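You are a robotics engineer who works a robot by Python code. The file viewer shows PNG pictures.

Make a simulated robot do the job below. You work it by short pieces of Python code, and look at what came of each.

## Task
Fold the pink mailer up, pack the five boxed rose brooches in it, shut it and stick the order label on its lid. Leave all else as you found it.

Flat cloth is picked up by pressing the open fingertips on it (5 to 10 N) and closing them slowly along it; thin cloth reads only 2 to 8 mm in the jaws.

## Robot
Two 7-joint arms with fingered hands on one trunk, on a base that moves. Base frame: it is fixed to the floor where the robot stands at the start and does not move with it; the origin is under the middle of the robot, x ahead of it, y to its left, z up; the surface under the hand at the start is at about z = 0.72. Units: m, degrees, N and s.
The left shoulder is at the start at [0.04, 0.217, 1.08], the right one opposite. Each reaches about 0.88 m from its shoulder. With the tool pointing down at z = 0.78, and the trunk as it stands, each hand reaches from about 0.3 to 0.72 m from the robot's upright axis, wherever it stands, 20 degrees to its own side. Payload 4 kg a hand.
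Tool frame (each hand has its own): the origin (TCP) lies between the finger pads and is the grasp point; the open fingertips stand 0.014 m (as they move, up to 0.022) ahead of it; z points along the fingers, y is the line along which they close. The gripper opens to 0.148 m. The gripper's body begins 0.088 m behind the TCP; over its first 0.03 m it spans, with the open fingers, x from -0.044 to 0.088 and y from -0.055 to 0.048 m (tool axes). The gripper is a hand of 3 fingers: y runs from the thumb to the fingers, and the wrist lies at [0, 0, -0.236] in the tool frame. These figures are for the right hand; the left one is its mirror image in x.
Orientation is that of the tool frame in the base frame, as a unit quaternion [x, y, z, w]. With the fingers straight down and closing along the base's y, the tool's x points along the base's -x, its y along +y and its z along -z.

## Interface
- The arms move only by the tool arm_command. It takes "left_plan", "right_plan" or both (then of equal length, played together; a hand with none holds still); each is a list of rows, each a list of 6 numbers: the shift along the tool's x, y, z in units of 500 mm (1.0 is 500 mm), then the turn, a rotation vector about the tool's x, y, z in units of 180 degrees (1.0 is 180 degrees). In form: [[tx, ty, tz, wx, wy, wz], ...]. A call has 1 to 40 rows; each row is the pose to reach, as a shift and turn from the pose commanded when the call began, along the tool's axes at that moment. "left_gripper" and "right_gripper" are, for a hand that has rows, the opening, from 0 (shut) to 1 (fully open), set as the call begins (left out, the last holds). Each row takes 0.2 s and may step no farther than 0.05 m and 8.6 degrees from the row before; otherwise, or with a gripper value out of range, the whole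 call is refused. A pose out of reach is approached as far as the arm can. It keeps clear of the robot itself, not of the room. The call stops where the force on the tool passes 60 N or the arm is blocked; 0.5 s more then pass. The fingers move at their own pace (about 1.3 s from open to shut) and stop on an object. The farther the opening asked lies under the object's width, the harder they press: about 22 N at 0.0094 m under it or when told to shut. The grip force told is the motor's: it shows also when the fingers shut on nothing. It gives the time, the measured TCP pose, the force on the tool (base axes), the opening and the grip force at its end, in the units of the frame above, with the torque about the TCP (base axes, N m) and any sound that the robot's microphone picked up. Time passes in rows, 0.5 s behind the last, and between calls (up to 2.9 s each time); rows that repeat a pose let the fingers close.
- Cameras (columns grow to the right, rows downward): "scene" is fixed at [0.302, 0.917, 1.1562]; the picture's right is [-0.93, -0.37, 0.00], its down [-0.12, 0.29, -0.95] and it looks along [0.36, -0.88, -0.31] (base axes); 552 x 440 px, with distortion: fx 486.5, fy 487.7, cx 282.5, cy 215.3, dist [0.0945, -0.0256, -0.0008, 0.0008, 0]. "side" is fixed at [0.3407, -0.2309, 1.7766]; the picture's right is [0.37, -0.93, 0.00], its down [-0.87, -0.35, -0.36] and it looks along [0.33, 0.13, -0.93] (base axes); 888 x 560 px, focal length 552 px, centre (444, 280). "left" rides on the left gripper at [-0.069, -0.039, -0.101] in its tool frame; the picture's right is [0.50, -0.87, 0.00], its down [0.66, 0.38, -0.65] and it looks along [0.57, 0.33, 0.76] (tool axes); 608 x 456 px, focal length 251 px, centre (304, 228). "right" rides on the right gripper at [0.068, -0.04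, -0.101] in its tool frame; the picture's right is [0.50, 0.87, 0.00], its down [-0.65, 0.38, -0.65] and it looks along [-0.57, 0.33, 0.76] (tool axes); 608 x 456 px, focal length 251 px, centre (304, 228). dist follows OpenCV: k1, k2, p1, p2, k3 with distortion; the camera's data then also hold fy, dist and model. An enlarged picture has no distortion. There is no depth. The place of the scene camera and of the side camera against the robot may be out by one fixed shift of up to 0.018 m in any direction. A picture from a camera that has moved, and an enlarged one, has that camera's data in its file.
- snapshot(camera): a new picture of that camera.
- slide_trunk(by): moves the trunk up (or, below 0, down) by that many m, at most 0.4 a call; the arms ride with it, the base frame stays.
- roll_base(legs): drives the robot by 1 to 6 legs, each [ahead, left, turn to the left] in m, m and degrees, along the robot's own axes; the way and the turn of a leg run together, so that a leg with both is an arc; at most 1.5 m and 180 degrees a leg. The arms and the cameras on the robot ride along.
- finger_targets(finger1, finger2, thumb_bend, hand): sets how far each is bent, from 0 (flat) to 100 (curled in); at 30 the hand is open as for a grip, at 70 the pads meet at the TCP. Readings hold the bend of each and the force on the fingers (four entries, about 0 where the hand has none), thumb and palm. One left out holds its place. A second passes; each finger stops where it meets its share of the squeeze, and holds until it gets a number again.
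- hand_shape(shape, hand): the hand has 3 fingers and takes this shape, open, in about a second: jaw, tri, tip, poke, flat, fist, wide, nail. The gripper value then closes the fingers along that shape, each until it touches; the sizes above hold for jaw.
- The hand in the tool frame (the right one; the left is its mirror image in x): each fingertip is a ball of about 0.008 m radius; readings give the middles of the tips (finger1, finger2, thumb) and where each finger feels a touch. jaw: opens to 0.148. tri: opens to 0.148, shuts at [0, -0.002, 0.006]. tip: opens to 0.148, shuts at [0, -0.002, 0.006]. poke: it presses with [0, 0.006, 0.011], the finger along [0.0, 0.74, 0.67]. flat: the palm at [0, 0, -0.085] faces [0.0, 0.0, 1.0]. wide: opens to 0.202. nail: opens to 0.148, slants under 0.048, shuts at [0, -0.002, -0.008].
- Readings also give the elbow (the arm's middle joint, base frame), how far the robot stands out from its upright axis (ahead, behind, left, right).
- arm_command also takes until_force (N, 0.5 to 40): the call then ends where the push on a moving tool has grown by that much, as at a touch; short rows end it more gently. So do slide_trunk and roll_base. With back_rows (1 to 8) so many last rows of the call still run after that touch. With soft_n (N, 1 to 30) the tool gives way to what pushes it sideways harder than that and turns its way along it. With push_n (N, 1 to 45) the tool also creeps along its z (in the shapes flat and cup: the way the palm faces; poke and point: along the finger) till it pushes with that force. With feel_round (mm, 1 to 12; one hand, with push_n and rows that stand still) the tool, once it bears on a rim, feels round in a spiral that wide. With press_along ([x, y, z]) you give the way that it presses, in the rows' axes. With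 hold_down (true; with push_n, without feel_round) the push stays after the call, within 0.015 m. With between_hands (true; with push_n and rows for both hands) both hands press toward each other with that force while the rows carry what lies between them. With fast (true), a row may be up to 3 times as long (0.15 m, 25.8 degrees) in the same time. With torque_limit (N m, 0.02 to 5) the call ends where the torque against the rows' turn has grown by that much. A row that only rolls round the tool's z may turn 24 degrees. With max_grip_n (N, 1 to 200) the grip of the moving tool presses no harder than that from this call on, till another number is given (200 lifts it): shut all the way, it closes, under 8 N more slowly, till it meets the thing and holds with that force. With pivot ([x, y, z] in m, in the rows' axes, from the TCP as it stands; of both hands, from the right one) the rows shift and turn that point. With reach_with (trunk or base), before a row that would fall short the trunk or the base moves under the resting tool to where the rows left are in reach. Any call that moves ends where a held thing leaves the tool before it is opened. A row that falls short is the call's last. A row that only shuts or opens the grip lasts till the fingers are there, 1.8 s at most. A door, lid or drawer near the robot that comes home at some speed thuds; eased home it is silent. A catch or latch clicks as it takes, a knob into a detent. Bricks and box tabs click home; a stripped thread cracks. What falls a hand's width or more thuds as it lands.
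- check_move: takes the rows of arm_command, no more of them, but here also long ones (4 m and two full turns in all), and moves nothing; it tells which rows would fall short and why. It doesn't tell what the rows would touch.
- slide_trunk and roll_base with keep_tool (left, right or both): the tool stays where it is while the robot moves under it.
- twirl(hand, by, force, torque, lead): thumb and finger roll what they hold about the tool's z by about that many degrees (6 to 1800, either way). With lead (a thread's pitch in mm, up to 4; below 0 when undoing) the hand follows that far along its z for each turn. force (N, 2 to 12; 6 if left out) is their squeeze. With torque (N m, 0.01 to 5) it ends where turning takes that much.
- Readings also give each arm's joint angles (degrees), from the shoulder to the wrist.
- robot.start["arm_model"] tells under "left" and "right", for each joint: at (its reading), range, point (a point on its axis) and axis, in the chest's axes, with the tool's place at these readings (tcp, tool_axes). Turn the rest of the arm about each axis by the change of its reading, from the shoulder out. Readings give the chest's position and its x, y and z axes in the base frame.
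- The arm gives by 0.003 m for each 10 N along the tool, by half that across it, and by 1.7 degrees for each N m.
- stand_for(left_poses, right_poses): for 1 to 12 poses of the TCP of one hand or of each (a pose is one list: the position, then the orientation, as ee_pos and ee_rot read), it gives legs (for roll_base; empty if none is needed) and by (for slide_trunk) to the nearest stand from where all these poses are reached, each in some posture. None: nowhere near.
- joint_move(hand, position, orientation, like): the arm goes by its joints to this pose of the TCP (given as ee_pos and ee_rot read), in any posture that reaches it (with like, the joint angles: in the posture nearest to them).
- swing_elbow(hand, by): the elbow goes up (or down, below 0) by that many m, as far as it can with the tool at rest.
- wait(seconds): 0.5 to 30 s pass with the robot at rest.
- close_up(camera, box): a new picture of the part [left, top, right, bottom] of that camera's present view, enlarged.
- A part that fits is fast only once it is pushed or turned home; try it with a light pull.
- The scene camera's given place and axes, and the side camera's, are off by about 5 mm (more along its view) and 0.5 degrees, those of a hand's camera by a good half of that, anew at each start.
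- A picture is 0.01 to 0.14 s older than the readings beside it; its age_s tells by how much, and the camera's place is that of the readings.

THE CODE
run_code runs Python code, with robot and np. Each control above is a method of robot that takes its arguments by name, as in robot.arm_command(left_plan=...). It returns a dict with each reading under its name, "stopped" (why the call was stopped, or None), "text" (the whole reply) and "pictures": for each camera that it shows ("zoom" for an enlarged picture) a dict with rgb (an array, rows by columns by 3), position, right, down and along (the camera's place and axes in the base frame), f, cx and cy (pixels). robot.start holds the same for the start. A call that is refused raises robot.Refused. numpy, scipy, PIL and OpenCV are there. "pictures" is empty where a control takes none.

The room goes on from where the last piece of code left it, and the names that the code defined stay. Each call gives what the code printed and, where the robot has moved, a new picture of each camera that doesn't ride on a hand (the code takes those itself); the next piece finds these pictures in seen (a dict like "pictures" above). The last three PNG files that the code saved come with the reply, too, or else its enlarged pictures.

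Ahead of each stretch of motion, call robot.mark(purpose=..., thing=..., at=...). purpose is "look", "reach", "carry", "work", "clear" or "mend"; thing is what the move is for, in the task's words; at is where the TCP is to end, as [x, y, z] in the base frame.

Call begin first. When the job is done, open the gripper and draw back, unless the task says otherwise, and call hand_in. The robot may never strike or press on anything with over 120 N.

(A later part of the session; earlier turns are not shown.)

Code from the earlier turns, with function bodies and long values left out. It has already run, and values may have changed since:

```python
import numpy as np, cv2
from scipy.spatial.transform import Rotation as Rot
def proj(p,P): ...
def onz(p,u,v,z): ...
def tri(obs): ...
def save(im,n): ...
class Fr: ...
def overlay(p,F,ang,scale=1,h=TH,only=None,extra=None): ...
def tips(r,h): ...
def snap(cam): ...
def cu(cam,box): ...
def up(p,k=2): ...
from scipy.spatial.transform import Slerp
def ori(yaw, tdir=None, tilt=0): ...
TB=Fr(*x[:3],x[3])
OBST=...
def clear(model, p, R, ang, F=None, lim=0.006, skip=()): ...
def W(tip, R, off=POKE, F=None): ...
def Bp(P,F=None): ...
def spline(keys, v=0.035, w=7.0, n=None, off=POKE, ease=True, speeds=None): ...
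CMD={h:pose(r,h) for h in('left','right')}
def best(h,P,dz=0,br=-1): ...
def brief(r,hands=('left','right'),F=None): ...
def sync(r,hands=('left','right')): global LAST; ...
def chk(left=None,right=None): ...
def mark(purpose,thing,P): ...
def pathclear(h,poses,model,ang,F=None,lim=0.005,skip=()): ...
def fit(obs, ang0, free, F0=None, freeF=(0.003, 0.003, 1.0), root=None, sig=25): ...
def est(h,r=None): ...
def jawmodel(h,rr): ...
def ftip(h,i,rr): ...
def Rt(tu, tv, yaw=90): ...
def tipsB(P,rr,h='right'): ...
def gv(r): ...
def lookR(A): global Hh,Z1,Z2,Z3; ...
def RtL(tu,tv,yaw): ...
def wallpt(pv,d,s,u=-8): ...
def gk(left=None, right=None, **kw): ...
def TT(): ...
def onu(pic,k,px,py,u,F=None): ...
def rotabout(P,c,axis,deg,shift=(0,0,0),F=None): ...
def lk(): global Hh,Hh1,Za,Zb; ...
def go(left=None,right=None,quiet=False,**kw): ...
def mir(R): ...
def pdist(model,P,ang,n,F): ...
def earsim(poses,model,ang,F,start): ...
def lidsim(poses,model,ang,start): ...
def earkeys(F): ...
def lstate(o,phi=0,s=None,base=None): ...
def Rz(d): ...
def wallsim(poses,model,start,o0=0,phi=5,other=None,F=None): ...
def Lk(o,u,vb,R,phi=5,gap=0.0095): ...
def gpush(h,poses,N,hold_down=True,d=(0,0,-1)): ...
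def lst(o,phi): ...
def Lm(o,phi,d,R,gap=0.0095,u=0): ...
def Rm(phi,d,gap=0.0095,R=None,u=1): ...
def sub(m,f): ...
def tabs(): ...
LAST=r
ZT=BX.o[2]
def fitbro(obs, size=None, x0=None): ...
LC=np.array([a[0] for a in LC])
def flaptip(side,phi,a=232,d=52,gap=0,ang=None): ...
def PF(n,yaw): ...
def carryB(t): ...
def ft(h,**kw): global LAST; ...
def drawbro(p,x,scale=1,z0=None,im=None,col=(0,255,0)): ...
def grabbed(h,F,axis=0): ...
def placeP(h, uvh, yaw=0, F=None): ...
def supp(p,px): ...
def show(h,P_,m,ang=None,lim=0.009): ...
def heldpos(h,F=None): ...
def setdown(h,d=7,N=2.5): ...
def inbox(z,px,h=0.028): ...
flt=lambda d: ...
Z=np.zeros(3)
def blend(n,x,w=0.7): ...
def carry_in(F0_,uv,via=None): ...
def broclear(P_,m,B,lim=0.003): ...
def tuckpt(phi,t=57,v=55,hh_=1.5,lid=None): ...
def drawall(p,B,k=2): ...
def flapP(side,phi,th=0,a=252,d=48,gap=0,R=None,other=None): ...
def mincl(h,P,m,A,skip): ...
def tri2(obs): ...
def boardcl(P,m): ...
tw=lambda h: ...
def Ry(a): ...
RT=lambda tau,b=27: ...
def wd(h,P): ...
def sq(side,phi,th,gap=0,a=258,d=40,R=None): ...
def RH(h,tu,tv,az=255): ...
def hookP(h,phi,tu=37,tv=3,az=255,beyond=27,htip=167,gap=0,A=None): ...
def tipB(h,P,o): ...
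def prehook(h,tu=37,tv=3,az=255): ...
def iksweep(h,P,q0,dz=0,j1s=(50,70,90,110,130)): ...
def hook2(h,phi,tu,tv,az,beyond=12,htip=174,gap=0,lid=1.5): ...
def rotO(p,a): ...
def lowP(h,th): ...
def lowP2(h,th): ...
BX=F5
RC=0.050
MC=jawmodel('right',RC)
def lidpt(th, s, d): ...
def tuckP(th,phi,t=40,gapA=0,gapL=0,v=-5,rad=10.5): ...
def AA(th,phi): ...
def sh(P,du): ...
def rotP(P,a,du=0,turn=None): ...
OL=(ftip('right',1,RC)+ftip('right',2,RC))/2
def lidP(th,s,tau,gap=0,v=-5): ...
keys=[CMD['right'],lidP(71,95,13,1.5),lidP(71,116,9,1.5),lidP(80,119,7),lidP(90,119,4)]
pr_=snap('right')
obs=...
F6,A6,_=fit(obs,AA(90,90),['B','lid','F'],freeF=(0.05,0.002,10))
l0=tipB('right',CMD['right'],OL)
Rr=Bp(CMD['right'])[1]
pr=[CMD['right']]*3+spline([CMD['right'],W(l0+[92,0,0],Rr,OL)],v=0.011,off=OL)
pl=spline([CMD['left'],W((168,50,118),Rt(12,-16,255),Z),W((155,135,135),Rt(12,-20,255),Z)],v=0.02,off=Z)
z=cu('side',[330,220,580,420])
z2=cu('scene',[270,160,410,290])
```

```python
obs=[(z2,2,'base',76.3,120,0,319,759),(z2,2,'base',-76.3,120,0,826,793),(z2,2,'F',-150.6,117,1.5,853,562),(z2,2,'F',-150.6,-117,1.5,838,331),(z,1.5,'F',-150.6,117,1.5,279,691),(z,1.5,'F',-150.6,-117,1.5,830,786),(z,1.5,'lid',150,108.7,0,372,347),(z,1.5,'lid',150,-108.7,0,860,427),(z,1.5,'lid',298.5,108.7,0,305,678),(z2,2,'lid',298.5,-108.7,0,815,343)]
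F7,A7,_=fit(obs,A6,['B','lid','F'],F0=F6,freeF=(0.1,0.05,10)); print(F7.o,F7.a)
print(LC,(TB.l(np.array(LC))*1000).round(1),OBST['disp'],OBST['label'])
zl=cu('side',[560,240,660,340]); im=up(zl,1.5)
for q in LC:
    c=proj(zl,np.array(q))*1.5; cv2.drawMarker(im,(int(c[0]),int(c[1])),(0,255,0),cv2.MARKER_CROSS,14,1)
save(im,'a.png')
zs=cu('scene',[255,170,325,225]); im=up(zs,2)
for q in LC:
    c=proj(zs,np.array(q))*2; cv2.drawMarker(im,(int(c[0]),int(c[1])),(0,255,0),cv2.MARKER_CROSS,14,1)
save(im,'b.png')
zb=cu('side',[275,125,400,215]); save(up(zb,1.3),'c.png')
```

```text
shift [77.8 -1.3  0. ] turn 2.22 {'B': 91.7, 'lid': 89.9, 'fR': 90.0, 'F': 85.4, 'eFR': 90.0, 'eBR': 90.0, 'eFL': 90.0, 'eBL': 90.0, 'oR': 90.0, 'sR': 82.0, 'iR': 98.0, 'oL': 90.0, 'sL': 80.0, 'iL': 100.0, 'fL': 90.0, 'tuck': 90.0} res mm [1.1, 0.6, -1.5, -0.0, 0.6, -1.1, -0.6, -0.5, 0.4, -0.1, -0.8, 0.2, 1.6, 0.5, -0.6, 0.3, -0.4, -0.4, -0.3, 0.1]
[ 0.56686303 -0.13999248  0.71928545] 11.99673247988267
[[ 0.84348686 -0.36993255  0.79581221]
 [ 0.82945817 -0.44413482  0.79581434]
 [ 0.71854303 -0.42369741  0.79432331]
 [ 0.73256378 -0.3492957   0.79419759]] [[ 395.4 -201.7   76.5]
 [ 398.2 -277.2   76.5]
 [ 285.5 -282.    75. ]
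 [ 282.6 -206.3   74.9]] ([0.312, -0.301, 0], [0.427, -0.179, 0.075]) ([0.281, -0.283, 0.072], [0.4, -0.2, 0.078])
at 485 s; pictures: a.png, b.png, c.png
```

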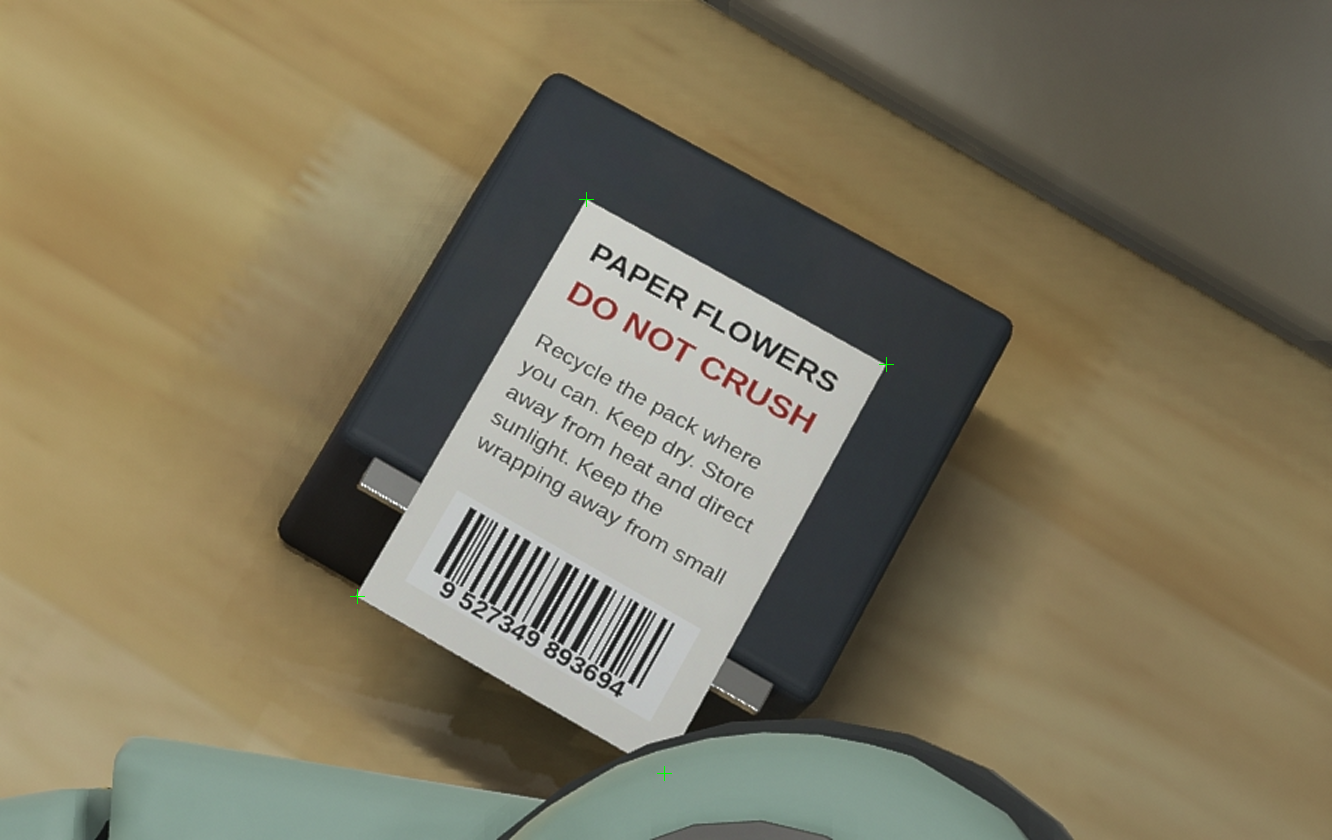

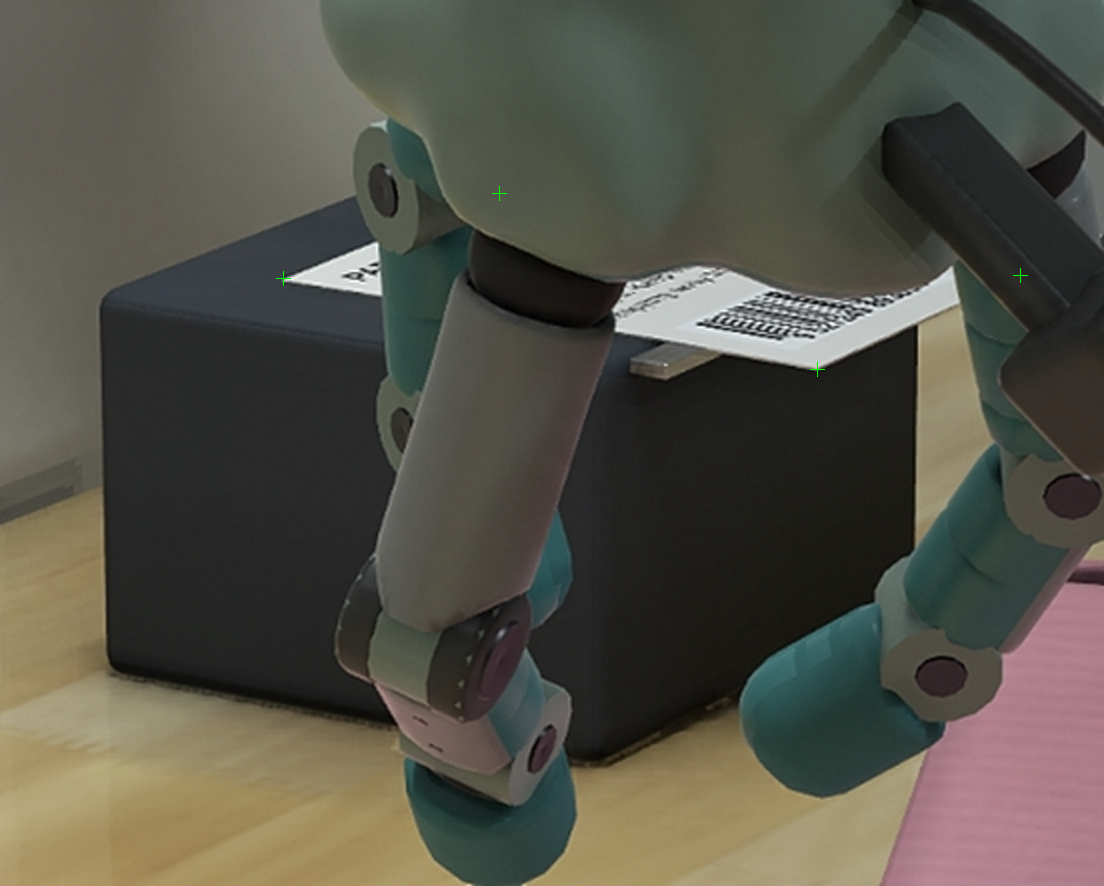

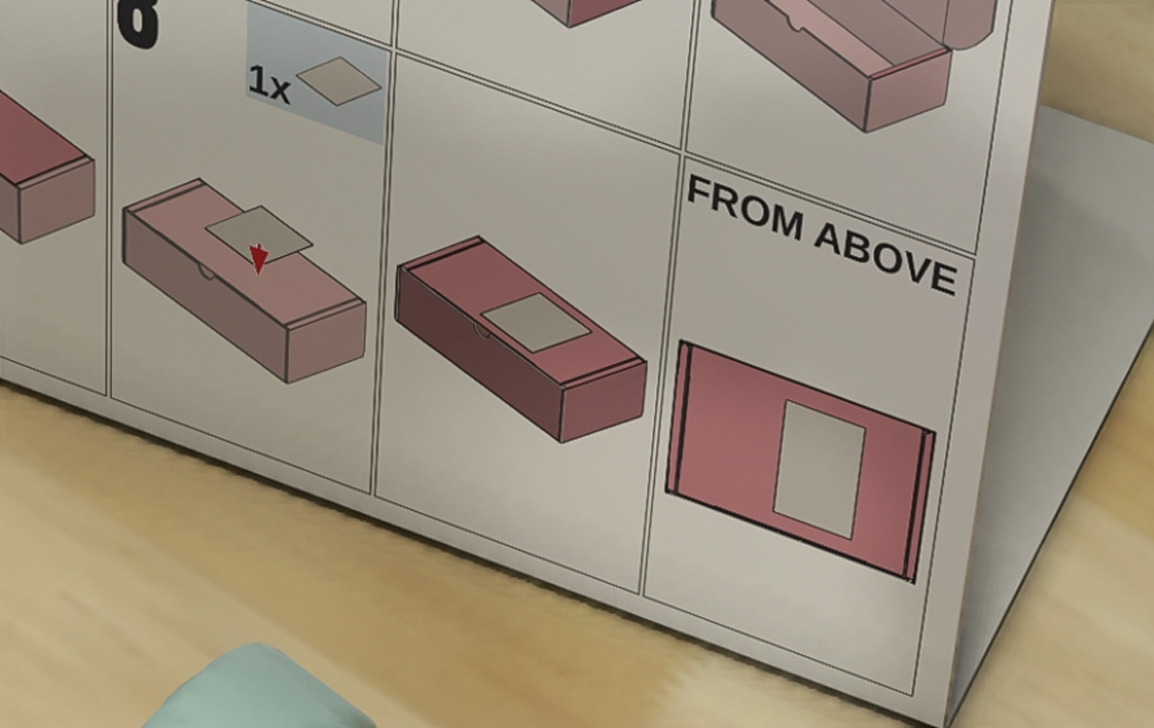

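```python
BX=F7; ANG7=A7; sync(LAST); CMD['right']=est('right')
LCa=np.array(LC); c_=LCa.mean(0); d_=(LCa[0]+LCa[1]-LCa[2]-LCa[3]); LF=Fr(c_[0],c_[1],np.degrees(np.arctan2(d_[1],d_[0])),ZT); print(LF.o,LF.a)
print('lip',(LF.l(onz(zl,358/1.5,485/1.5,ZT+0.071))*1000).round(1),(LF.l(onz(zl,756/1.5,713/1.5,ZT+0.071))*1000).round(1),'face',(LF.l(onz(zl,372/1.5,458/1.5,ZT+0.071))*1000).round(1))
def Rz(a): return Rot.from_euler('z',a,degrees=True).as_matrix()
def Rlab(psi,pitch): return Ry(-pitch)@Rz(psi)@Ry(90)@ori(180)
print(Rlab(30,10).round(2))
PG=np.array([0,-0.003,0.006])
for psi in(20,30,38):
    Pp=W((-46.5,-4,75),Rlab(psi,6),PG,LF); Pl=W((-45,-28,97),Rlab(psi,20),PG)
    print(psi,best('right',Pp),best('right',Pl),wd('right',Pp),wd('right',Pl),np.linalg.norm((Pl[0]+Pl[1]@[0,0,-0.236])[:2]-[0.0737,-0.2267]).round(3))
    print(clear(jawmodel('right',0.01),*Bp(Pl),ANG7,lim=0.012)); print(chk(right=[(CMD['right'][0]+[0,0,0.05],CMD['right'][1]),Pp,Pl])[:260])
```

```text
[ 0.78101296 -0.39676512  0.71928545] -10.489753595861433
lip [-31.   49.7  71. ] [-31.5 -49.4  71. ] face [-23.5  50.1  71. ]
[[ 0.49 -0.17  0.85]
 [-0.87 -0.    0.5 ]
 [-0.09 -0.98 -0.15]]
20 ([50, 41, -111, 81, -27, -80, -16], 36) ([50, 31, -116, 116, -12, -92, -39], 28) 0.532 0.398 0.273
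{'F:f1prox': -2.3, 'F:f1mid': 2.1, 'F:f2mid': 8.0, 'lid:f1tip': 5.6, 'lid:f1mid': 2.9, 'lid:f1prox': 1.5, 'lid:f2tip': 7.8, 'lid:f2dist': 8.3, 'lid:f1dist': 5.5, 'lid:f2mid': 11.1, 'tuck:f1prox': 2.5, 'tuck:f1mid': 4.4}
every row is in reach
right fingertips at the last pose, as now bent (base frame): [[0.542, -0.218, 0.785], [0.497, -0.142, 0.795], [0.545, -0.174, 0.861]]
30 ([5, 14, 2, 77, 114, -15, 88], 37) ([51, 37, -116, 114, -27, -73, -40], 30) 0.542 0.406 0.307
{'F:f2dist': 11.8, 'F:f1prox': -1.7, 'F:f1mid': 6.7, 'F:f2mid': 8.5, 'lid:f1tip': 5.1, 'lid:f1mid': -0.0, 'lid:f1prox': -2.7, 'lid:f2tip': 8.3, 'lid:f2dist': 8.9, 'lid:f1dist': 4.3, 'lid:f2mid': 11.6, 'tuck:f1prox': -0.8, 'tuck:f1mid': 3.3}
every row is in reach
right fingertips at the last pose, as now bent (base frame): [[0.548, -0.213, 0.783], [0.492, -0.147, 0.797], [0.545, -0.174, 0.861]]
38 ([27, 45, -68, 73, -88, -39, -8], 68) ([52, 40, -116, 111, -40, -59, -37], 31) 0.555 0.418 0.337
{'F:f2dist': 11.6, 'F:f1prox': -0.9, 'F:f2mid': 8.8, 'lid:f1tip': 4.7, 'lid:f1mid': -2.5, 'lid:f1prox': -5.6, 'lid:f2tip': 8.6, 'lid:f2dist': 9.2, 'lid:f1dist': 3.2, 'lid:f2mid': 11.9, 'tuck:f1prox': -0.1, 'tuck:f1mid': 6.2, 'sR:f1prox': 11.0, 'iR:f1prox': 10.4, 'fR:f1prox': 10.9}
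every row is in reach
right fingertips at the last pose, as now bent (base frame): [[0.552, -0.209, 0.781], [0.488, -0.151, 0.799], [0.545, -0.174, 0.861]]
at 485 s; pictures: scene, side
```

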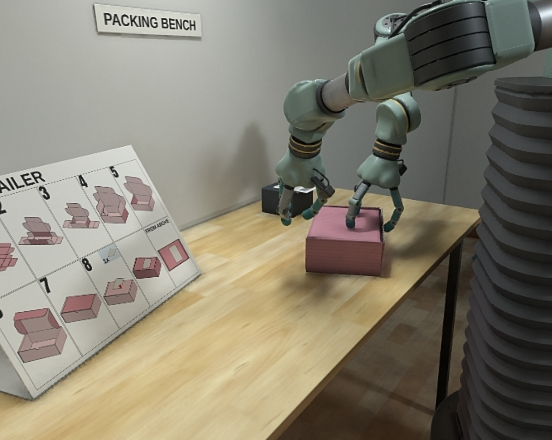

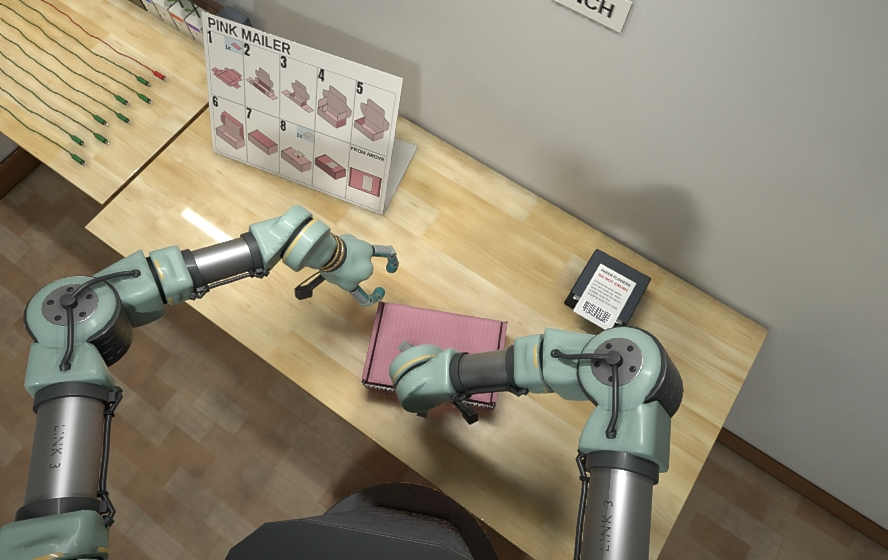

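```python
PSI=20
Rp=LF.R@Rlab(PSI,7); 
def labP(back=0,dz=0,pitch=7): 
    P=W((-46.5,-3,75+dz),Rlab(PSI,pitch),PG,LF); return (P[0]-P[1][:,2]*back/1000,P[1])
c0=tipB('right',CMD['right'],Z); R0=Bp(CMD['right'])[1]; Re=BX.R.T@Rp; sl=Slerp([0,1],Rot.from_matrix([R0,Re]))
P1=W(c0+[-8,-12,48],sl(0.06).as_matrix(),Z)
pr1=spline([CMD['right'],W(c0+[-5,0,12],R0,Z),P1],speeds=[0.008,0.016],off=Z); print(len(pr1),c0.round(),tipB('right',labP(50),Z).round())
mark('clear','lid of the pink mailer',P1)
r=gk(right=pr1); TT()
z2=cu('scene',[270,160,410,290]); save(overlay(z2,BX,ANG7,2,h=0,only=('lid',)),'c.png')
pr_=snap('right'); save(up(pr_,2),'b.png')
```

```text
7 [-41.  -3.  84.] [  56. -278.   78.]
t 486.7 stopped: None chest z 1.2255
  left thumb [116.2 145.1 122.1] tcp [105.6 124.3 134.9] F [ 0.4  0.8 -0.3] ff [0.1, 0.0, 0.0, 0.1, 0.0, 0.0] q [80, 30, -102, 79, -104, 57, 103] w 0.0358 err 1.7 0.0
  right thumb [-24.  -62.  134.4] tcp [-48.8 -17.8 131.2] F [ 0.4  0.3 -0.1] ff [0.0, 0.0, 0.0, 0.1, 0.0, 0.0] q [95, 9, -126, 113, 83, -77, 17] w 0.0834 err 2.4 0.6
  > right joints allow a turn about the tool's z of: [150.0, -190.0]
left [[82.0, 117.1, 127.0], [123.5, 104.1, 139.2], [116.2, 145.1, 122.1]] [60.0, 60.0, 60.0]
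right [[-94.1, -16.9, 111.1], [-21.7, 24.4, 131.0], [-24.0, -62.0, 134.4]] [47.0, 48.0, 47.0]
at 487 s; pictures: scene, side, c.png, b.png
```

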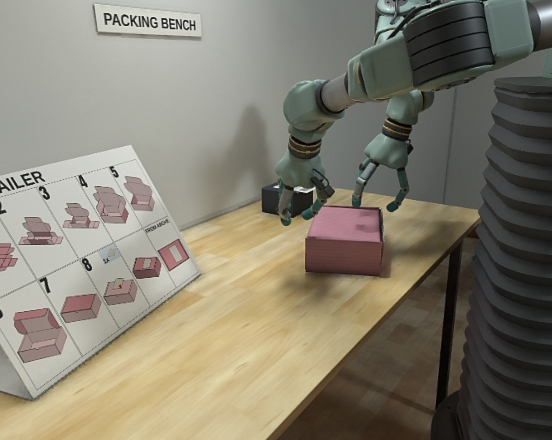

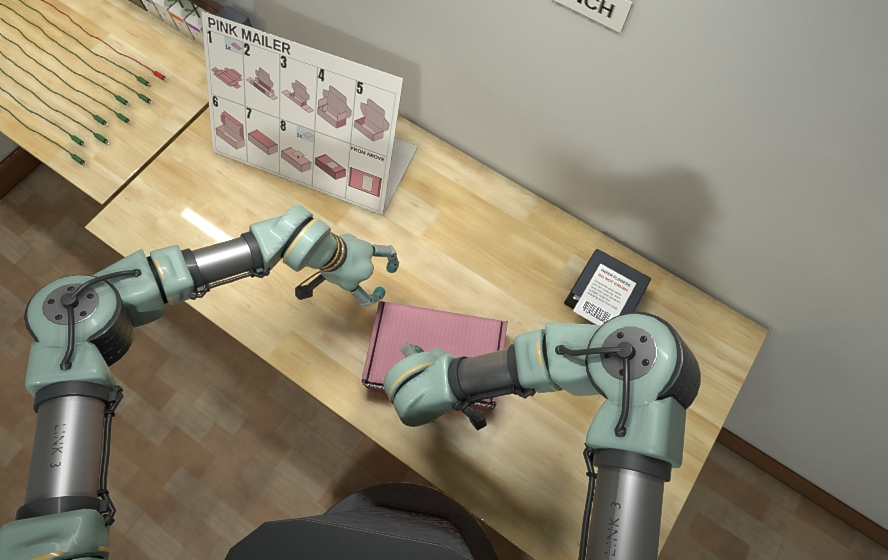

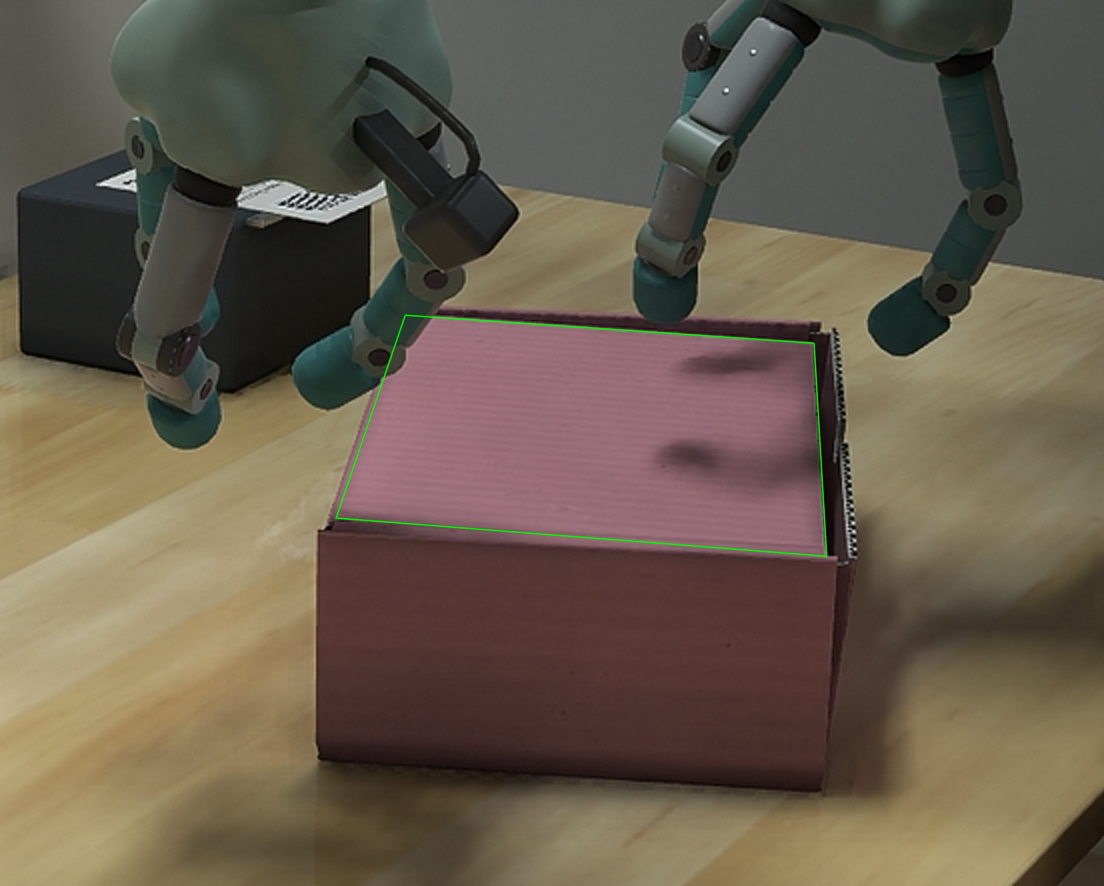

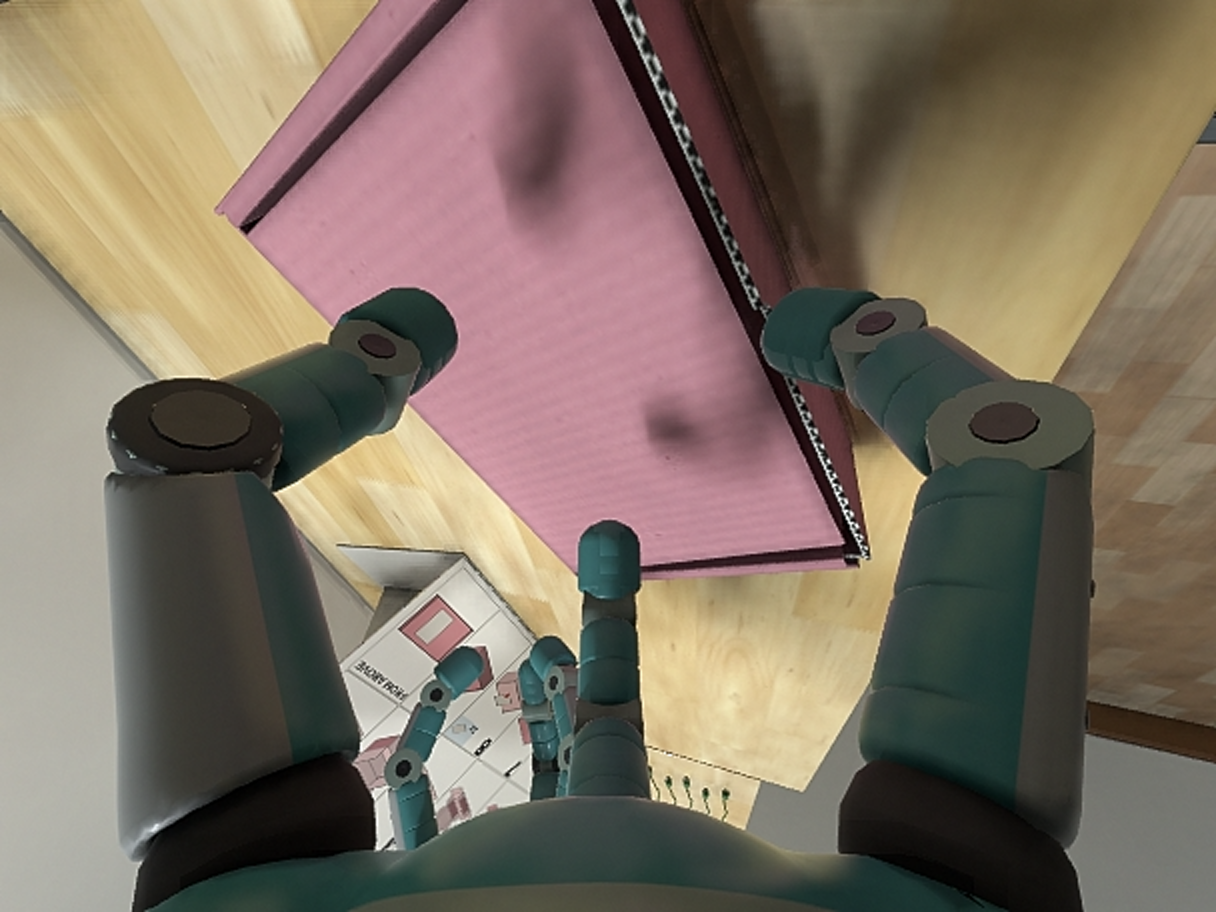

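```python
sync(LAST,('right',)); R0=Bp(CMD['right'])[1]; sl=Slerp([0,1],Rot.from_matrix([R0,Re]))
kr=[CMD['right'],W((0,-135,135),sl(0.4).as_matrix(),Z),W((35,-250,98),sl(0.85).as_matrix(),Z),labP(48,-1),labP(27,-2)]
pr=spline(kr,speeds=[0.03,0.03,0.02,0.012],w=7,off=Z); M20=jawmodel('right',0.02)
c=pathclear('right',pr,M20,ANG7,lim=0.02); print(len(pr),c,min(wd('right',P) for P in pr)); t=chk(right=pr); print(t[:200])
if t.startswith('every') and min([v[0] for v in c.values()]+[99])>2:
    mark('reach','order label',labP(0))
    r=gk(right=pr,right_gripper=gv(0.02)); print((LF.l(tips(LAST,'right'))*1000).round(1))
    pr_=snap('right'); im=up(pr_,2); cv2.polylines(im,[((proj(pr_,LCa)*2-0.5)*16).round().astype(np.int32)],True,(0,255,0),1,cv2.LINE_AA,4); save(im,'b.png')
    zs=cu('scene',[255,160,355,230]); save(up(zs,2),'c.png')
    zl=cu('side',[530,260,660,380]); save(up(zl,1.5),'a.png')
```

```text
17 {'label:f1tip': (2.2, 16), 'label:f1dist': (5.1, 16), 'label:thtip': (8.3, 16), 'label:thdist': (13.0, 16), 'label:f1mid': (16.7, 16), 'label:f2tip': (11.9, 16), 'label:f2dist': (17.0, 16)} 0.373
every row is in reach
right fingertips at the last pose, as now bent (base frame): [[0.712, -0.436, 0.768], [0.698, -0.351, 0.771], [0.713, -0.395, 0.844]]
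t 490.7 stopped: None chest z 1.2262
  left thumb [115.3 143.8 122.5] tcp [104.7 122.9 135.2] F [-0.2 -0.4 -0.2] ff [0.0, 0.0, 0.0, 0.0, 0.1, 0.1] q [80, 29, -103, 78, -104, 57, 103] w 0.0358 err 2.5 0.2
  right thumb [  88.3 -280.5   91. ] tcp [  80.3 -278.6   73.3] F [-0.5  0.6  0.4] ff [0.0, 0.0, 0.0, 0.0, 0.0, 0.1] q [58, 40, -127, 88, -15, -94, -7] w 0.0237 err 1.6 0.3
  > right joints allow a turn about the tool's z of: [360.0, -180.0]
[[-66.3 -28.   62.6]
 [-78.1   4.6  63.5]
 [-68.4 -11.9  91. ]]
at 491 s; pictures: scene, side, b.png, c.png, a.png
```

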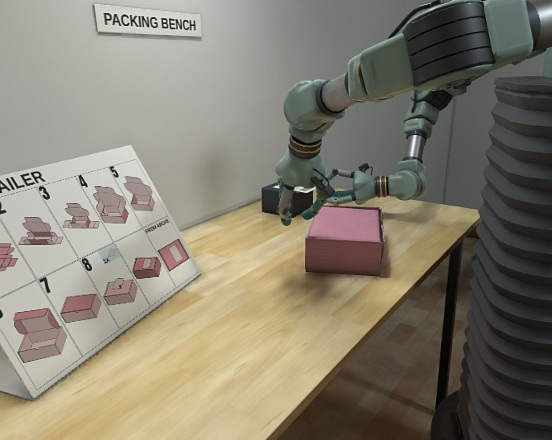

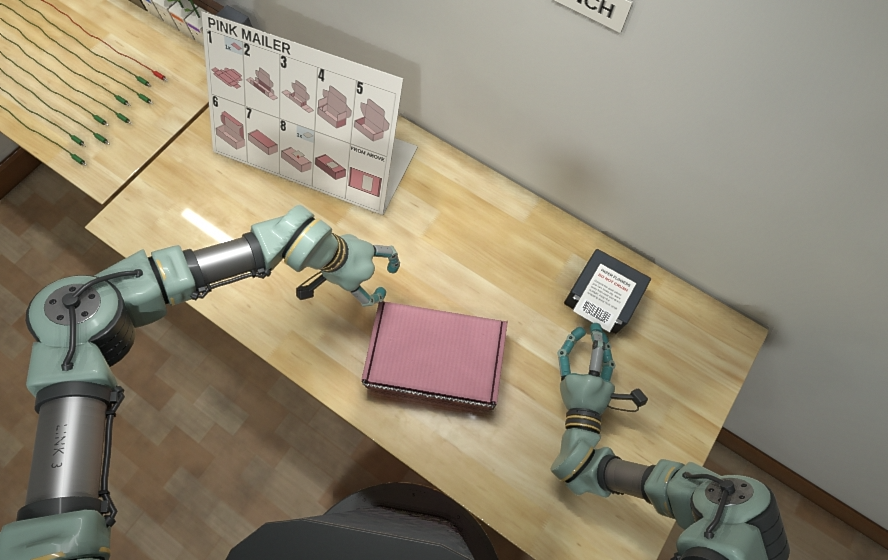

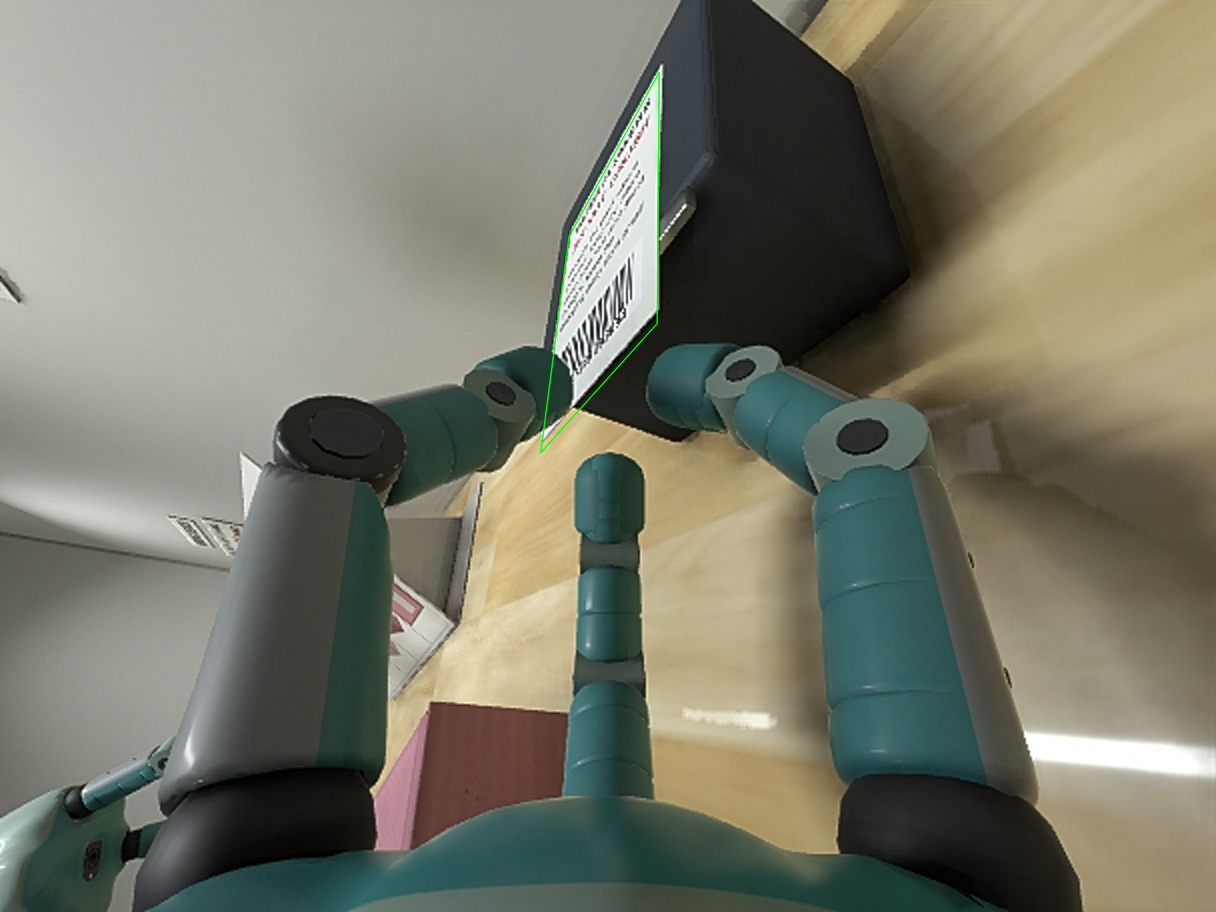

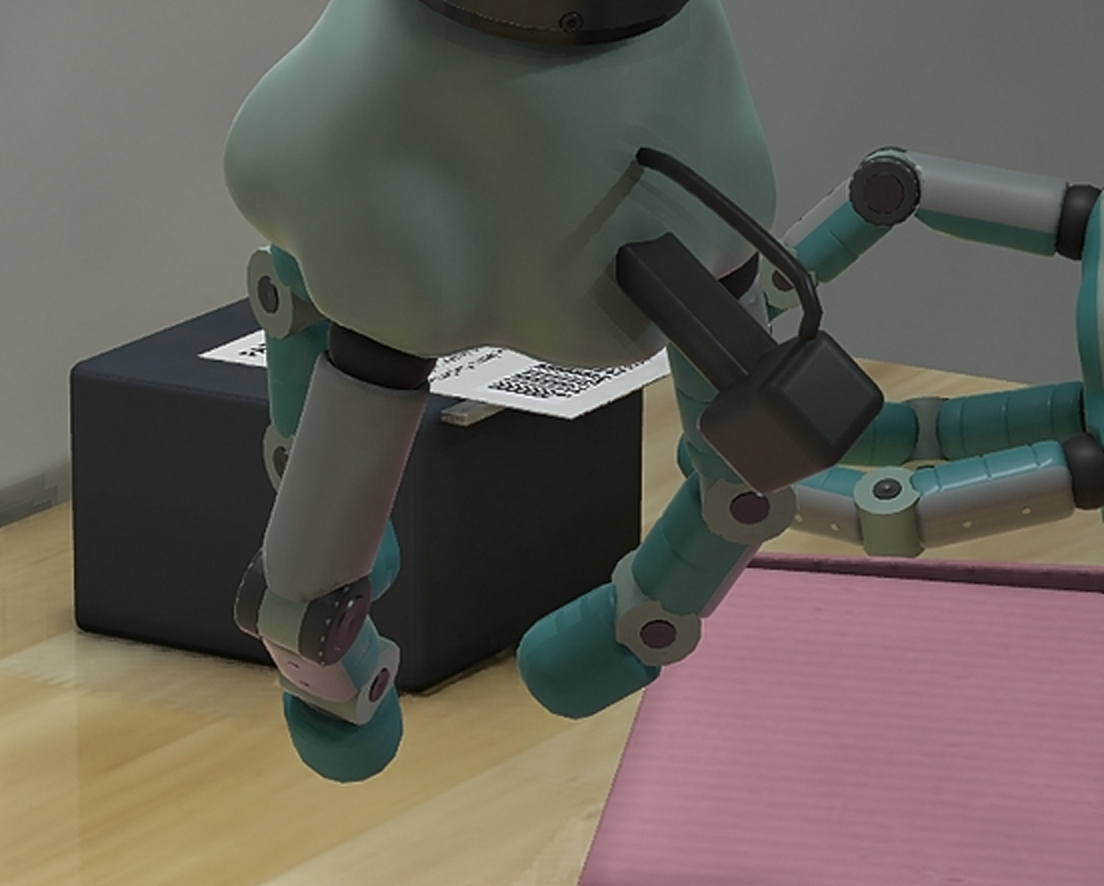

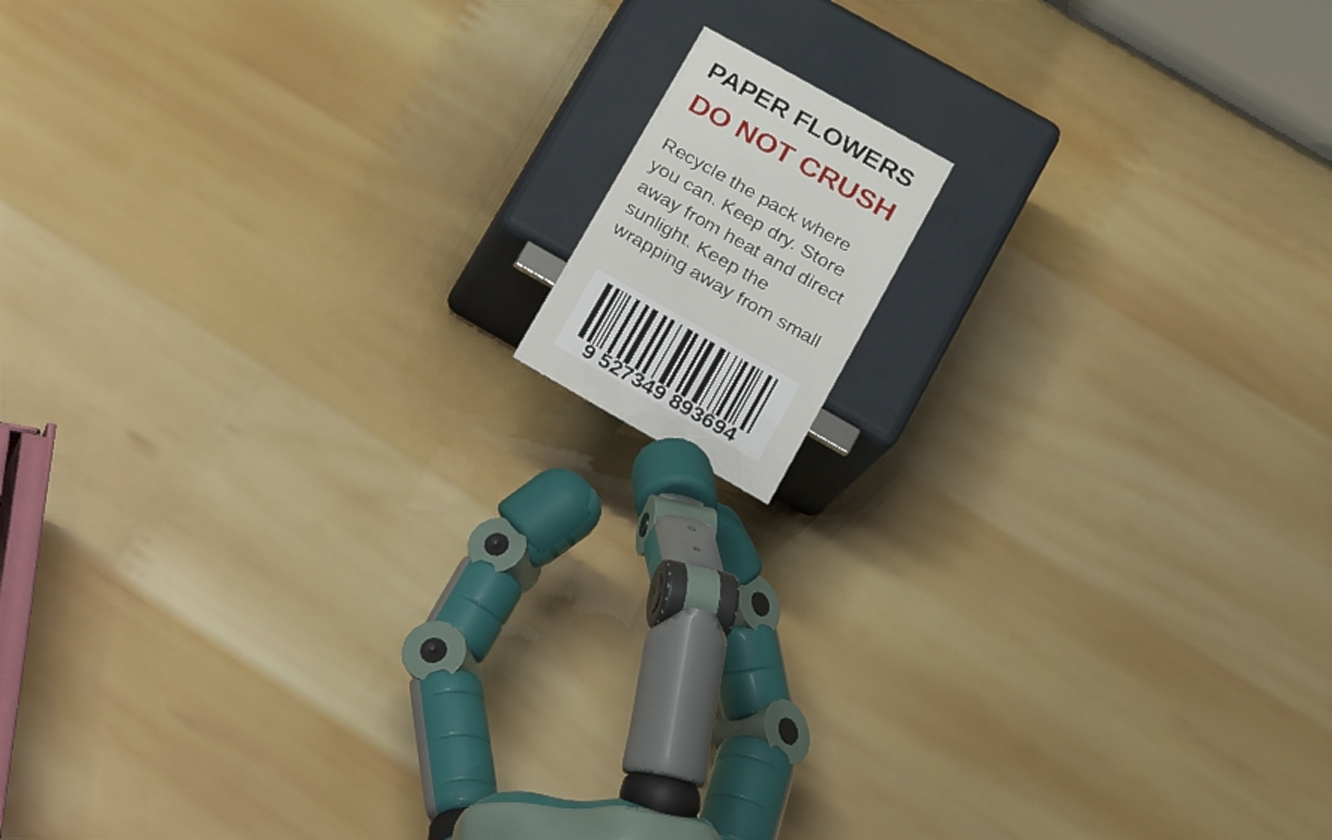

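```python
cR=tri([(pr_,657/2,310/2),(zl,769/1.5,503/1.5)]); cL=tri([(pr_,543/2,437/2),(zl,513/1.5,357/1.5)])
print((LF.l(cR[0])*1000).round(1),np.round(cR[1],4),(LF.l(cL[0])*1000).round(1),np.round(cL[1],4))
for t_ in tips(LAST,'right'): print((proj(zl,t_)*1.5).round())
```

```text
[-55.2 -38.5  75.6] [0.0015 0.0015] [-53.4  36.8  74.6] [0.0027 0.0027]
[707. 528.]
[577. 500.]
[676. 473.]
at 491 s; pictures: none, as the robot has not moved
```

```python
sync(LAST,('right',)); print((LF.l(CMD['right'][0]+CMD['right'][1]@PG)*1000).round(1))
Pg=W((-45.5,-2,74.6),Rlab(PSI,6),PG,LF)
pr=spline([CMD['right'],Pg],v=0.007,off=PG)
mark('reach','order label',Pg)
r=gk(right=pr,until_force=4); print((LF.l(tips(LAST,'right'))*1000).round(1).tolist())
if not r['stopped']:
    r=gk(right=[CMD['right']],right_gripper=0.0,max_grip_n=12); print((LF.l(tips(LAST,'right'))*1000).round(1).tolist())
pr_=snap('right'); im=up(pr_,2); cv2.polylines(im,[((proj(pr_,LCa)*2-0.5)*16).round().astype(np.int32)],True,(0,255,0),1,cv2.LINE_AA,4); save(im,'b.png')
zl=cu('side',[530,260,660,380]); save(up(zl,1.5),'a.png')
```

```text
[-70.6 -11.2  75.6]
t 493.3 stopped: None chest z 1.2254
  left thumb [115.3 143.9 122.6] tcp [104.7 123.  135.3] F [-0.1  0.2 -0.5] ff [0.0, 0.0, 0.0, 0.0, 0.0, 0.1] q [80, 29, -102, 79, -104, 57, 103] w 0.0358 err 2.3 0.2
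  right thumb [ 112.  -280.7   92.1] tcp [ 104.3 -278.9   74.2] F [-0.4  0.3  0.9] ff [0.0, 0.0, 0.2, 0.0, 0.1, 0.1] q [57, 38, -124, 82, -18, -89, -8] w 0.0237 err 3.5 0.4
  > right joints allow a turn about the tool's z of: [360.0, -180.0]
[[-43.7, -19.0, 63.6], [-55.7, 13.6, 64.5], [-46.5, -3.1, 92.1]]
t 494.8 stopped: None chest z 1.2254
  left thumb [115.3 143.9 122.5] tcp [104.7 123.  135.2] F [-0.5  0.7  1. ] ff [0.1, 0.0, 0.1, 0.1, 0.1, 0.1] q [80, 29, -102, 79, -104, 57, 103] w 0.0358 err 2.4 0.2
  right thumb [ 113.4 -279.    81.4] tcp [ 106.3 -278.7   73.8] F [-0.3  1.3  2.7] ff [0.0, 0.0, 0.1, 0.0, 11.4, 0.1] q [57, 38, -124, 82, -18, -89, -8] w 0.0 err 2.1 0.4
  > right joints allow a turn about the tool's z of: [360.0, -180.0]
  + left_mean force [0.07, -0.12, -0.09]
  + right_mean force [-0.44, 0.19, 0.25]
  + right_touch [None, None, [-0.0005, -0.0014, 0.0067]]
[[-46.1, -5.7, 69.1], [-49.5, 5.0, 68.3], [-45.9, -1.0, 81.4]]
at 495 s; pictures: scene, side, b.png, a.png
```

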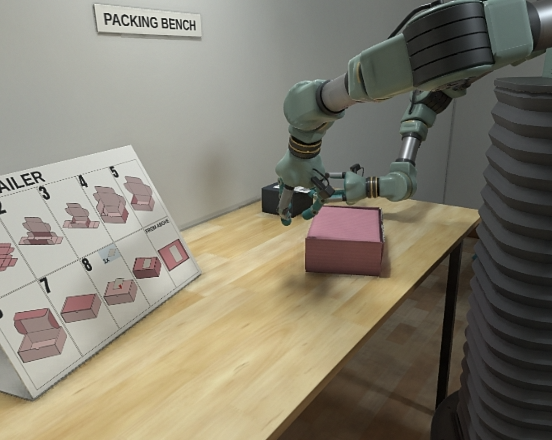

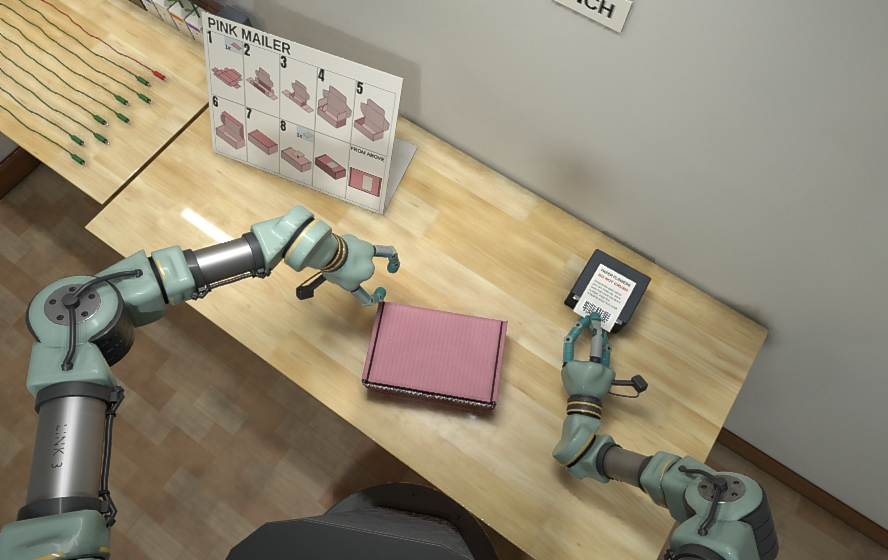

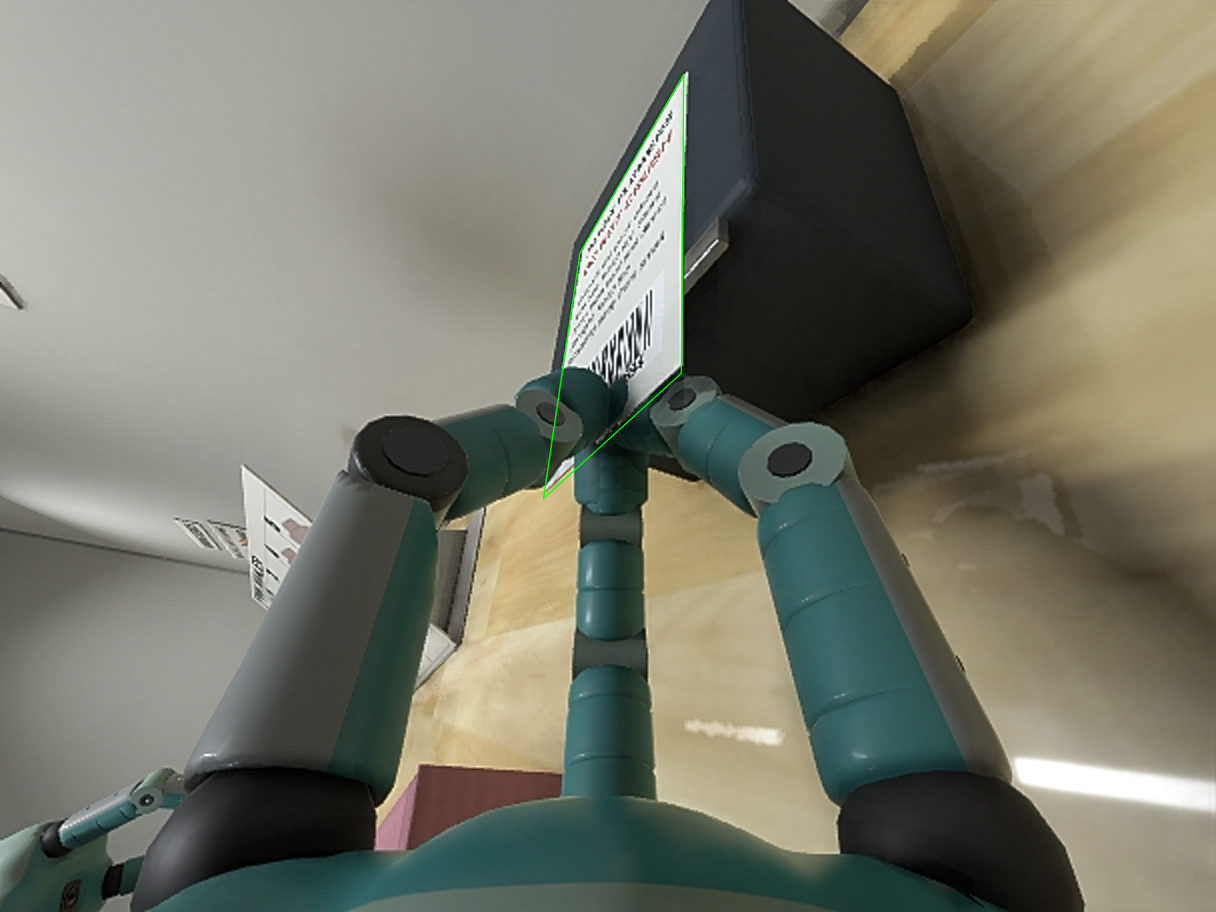

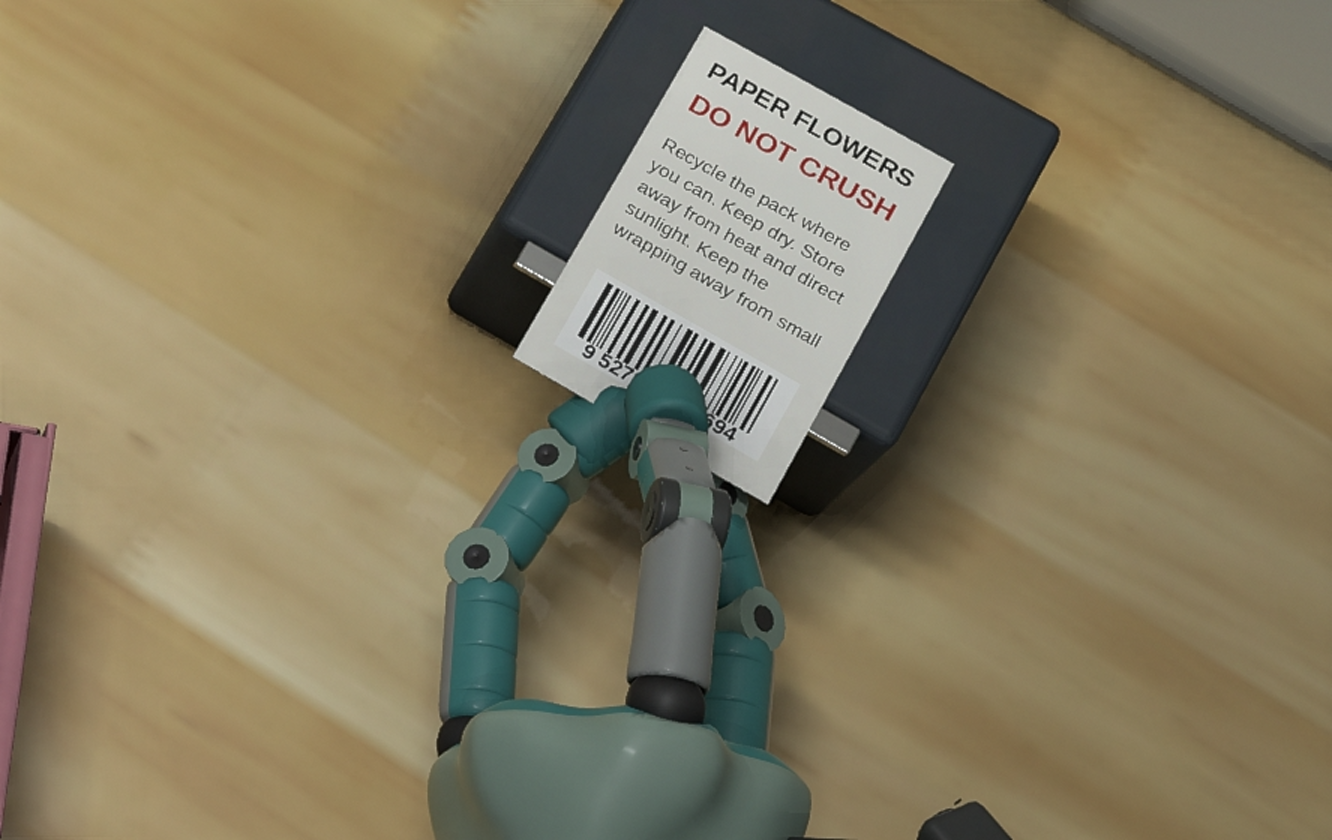

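```python
sync(LAST,('right',)); g0=LF.l(CMD['right'][0]+CMD['right'][1]@PG)*1000; Rl=LF.R.T@CMD['right'][1]; print(g0.round(1))
keys=[CMD['right'],W(g0+[-8,0,5],Rl,PG,LF),W(g0+[-28,0,24],Rlab(PSI,4),PG,LF)]
pr=spline(keys,speeds=[0.004,0.008],off=PG); print(len(pr))
mark('carry','order label',W((-44,-26,112),Rlab(PSI,20),PG))
r=go(right=pr,quiet=True,until_force=9); brief(r,('right',)); print((LF.l(tips(LAST,'right'))*1000).round(1).tolist())
pr_=snap('right'); save(up(pr_,2),'b.png')
zl=cu('side',[530,260,660,380]); save(up(zl,1.5),'a.png')
zs=cu('scene',[255,150,355,230]); save(up(zs,2),'c.png')
```

```text
[-46.6  -1.3  76.2]
8
  >> stopped in row 5 (right hand): the force on the tool changed by as much as was asked; the commanded pose now lies on the row's line, as far along as the tool got
t 496.3 stopped: stopped in row 5 (right hand): the force on the tool changed by as much as was asked; the commanded pose now lies on the row's line, as far along as the tool got chest z 1.2254
  right thumb [ 107.7 -278.5   83.1] tcp [ 100.6 -278.2   76. ] F [-1.9  0.2 -0.1] ff [0.0, 0.0, 0.0, 0.1, 12.9, 0.0] q [57, 39, -124, 84, -18, -90, -8] w 0.0 err 0.0 0.0
  > right joints allow a turn about the tool's z of: [360.0, -180.0]
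  > stopped in row 5 (right hand): the force on the tool changed by as much as was asked; the commanded pose now lies on the row's line, as far along as the tool got
  + right_touch [None, None, [-0.0007, -0.0018, 0.0067]]
[[-52.2, -6.6, 71.4], [-56.1, 3.3, 71.7], [-51.3, -2.6, 83.1]]
at 496 s; pictures: scene, side, b.png, a.png, c.png
```

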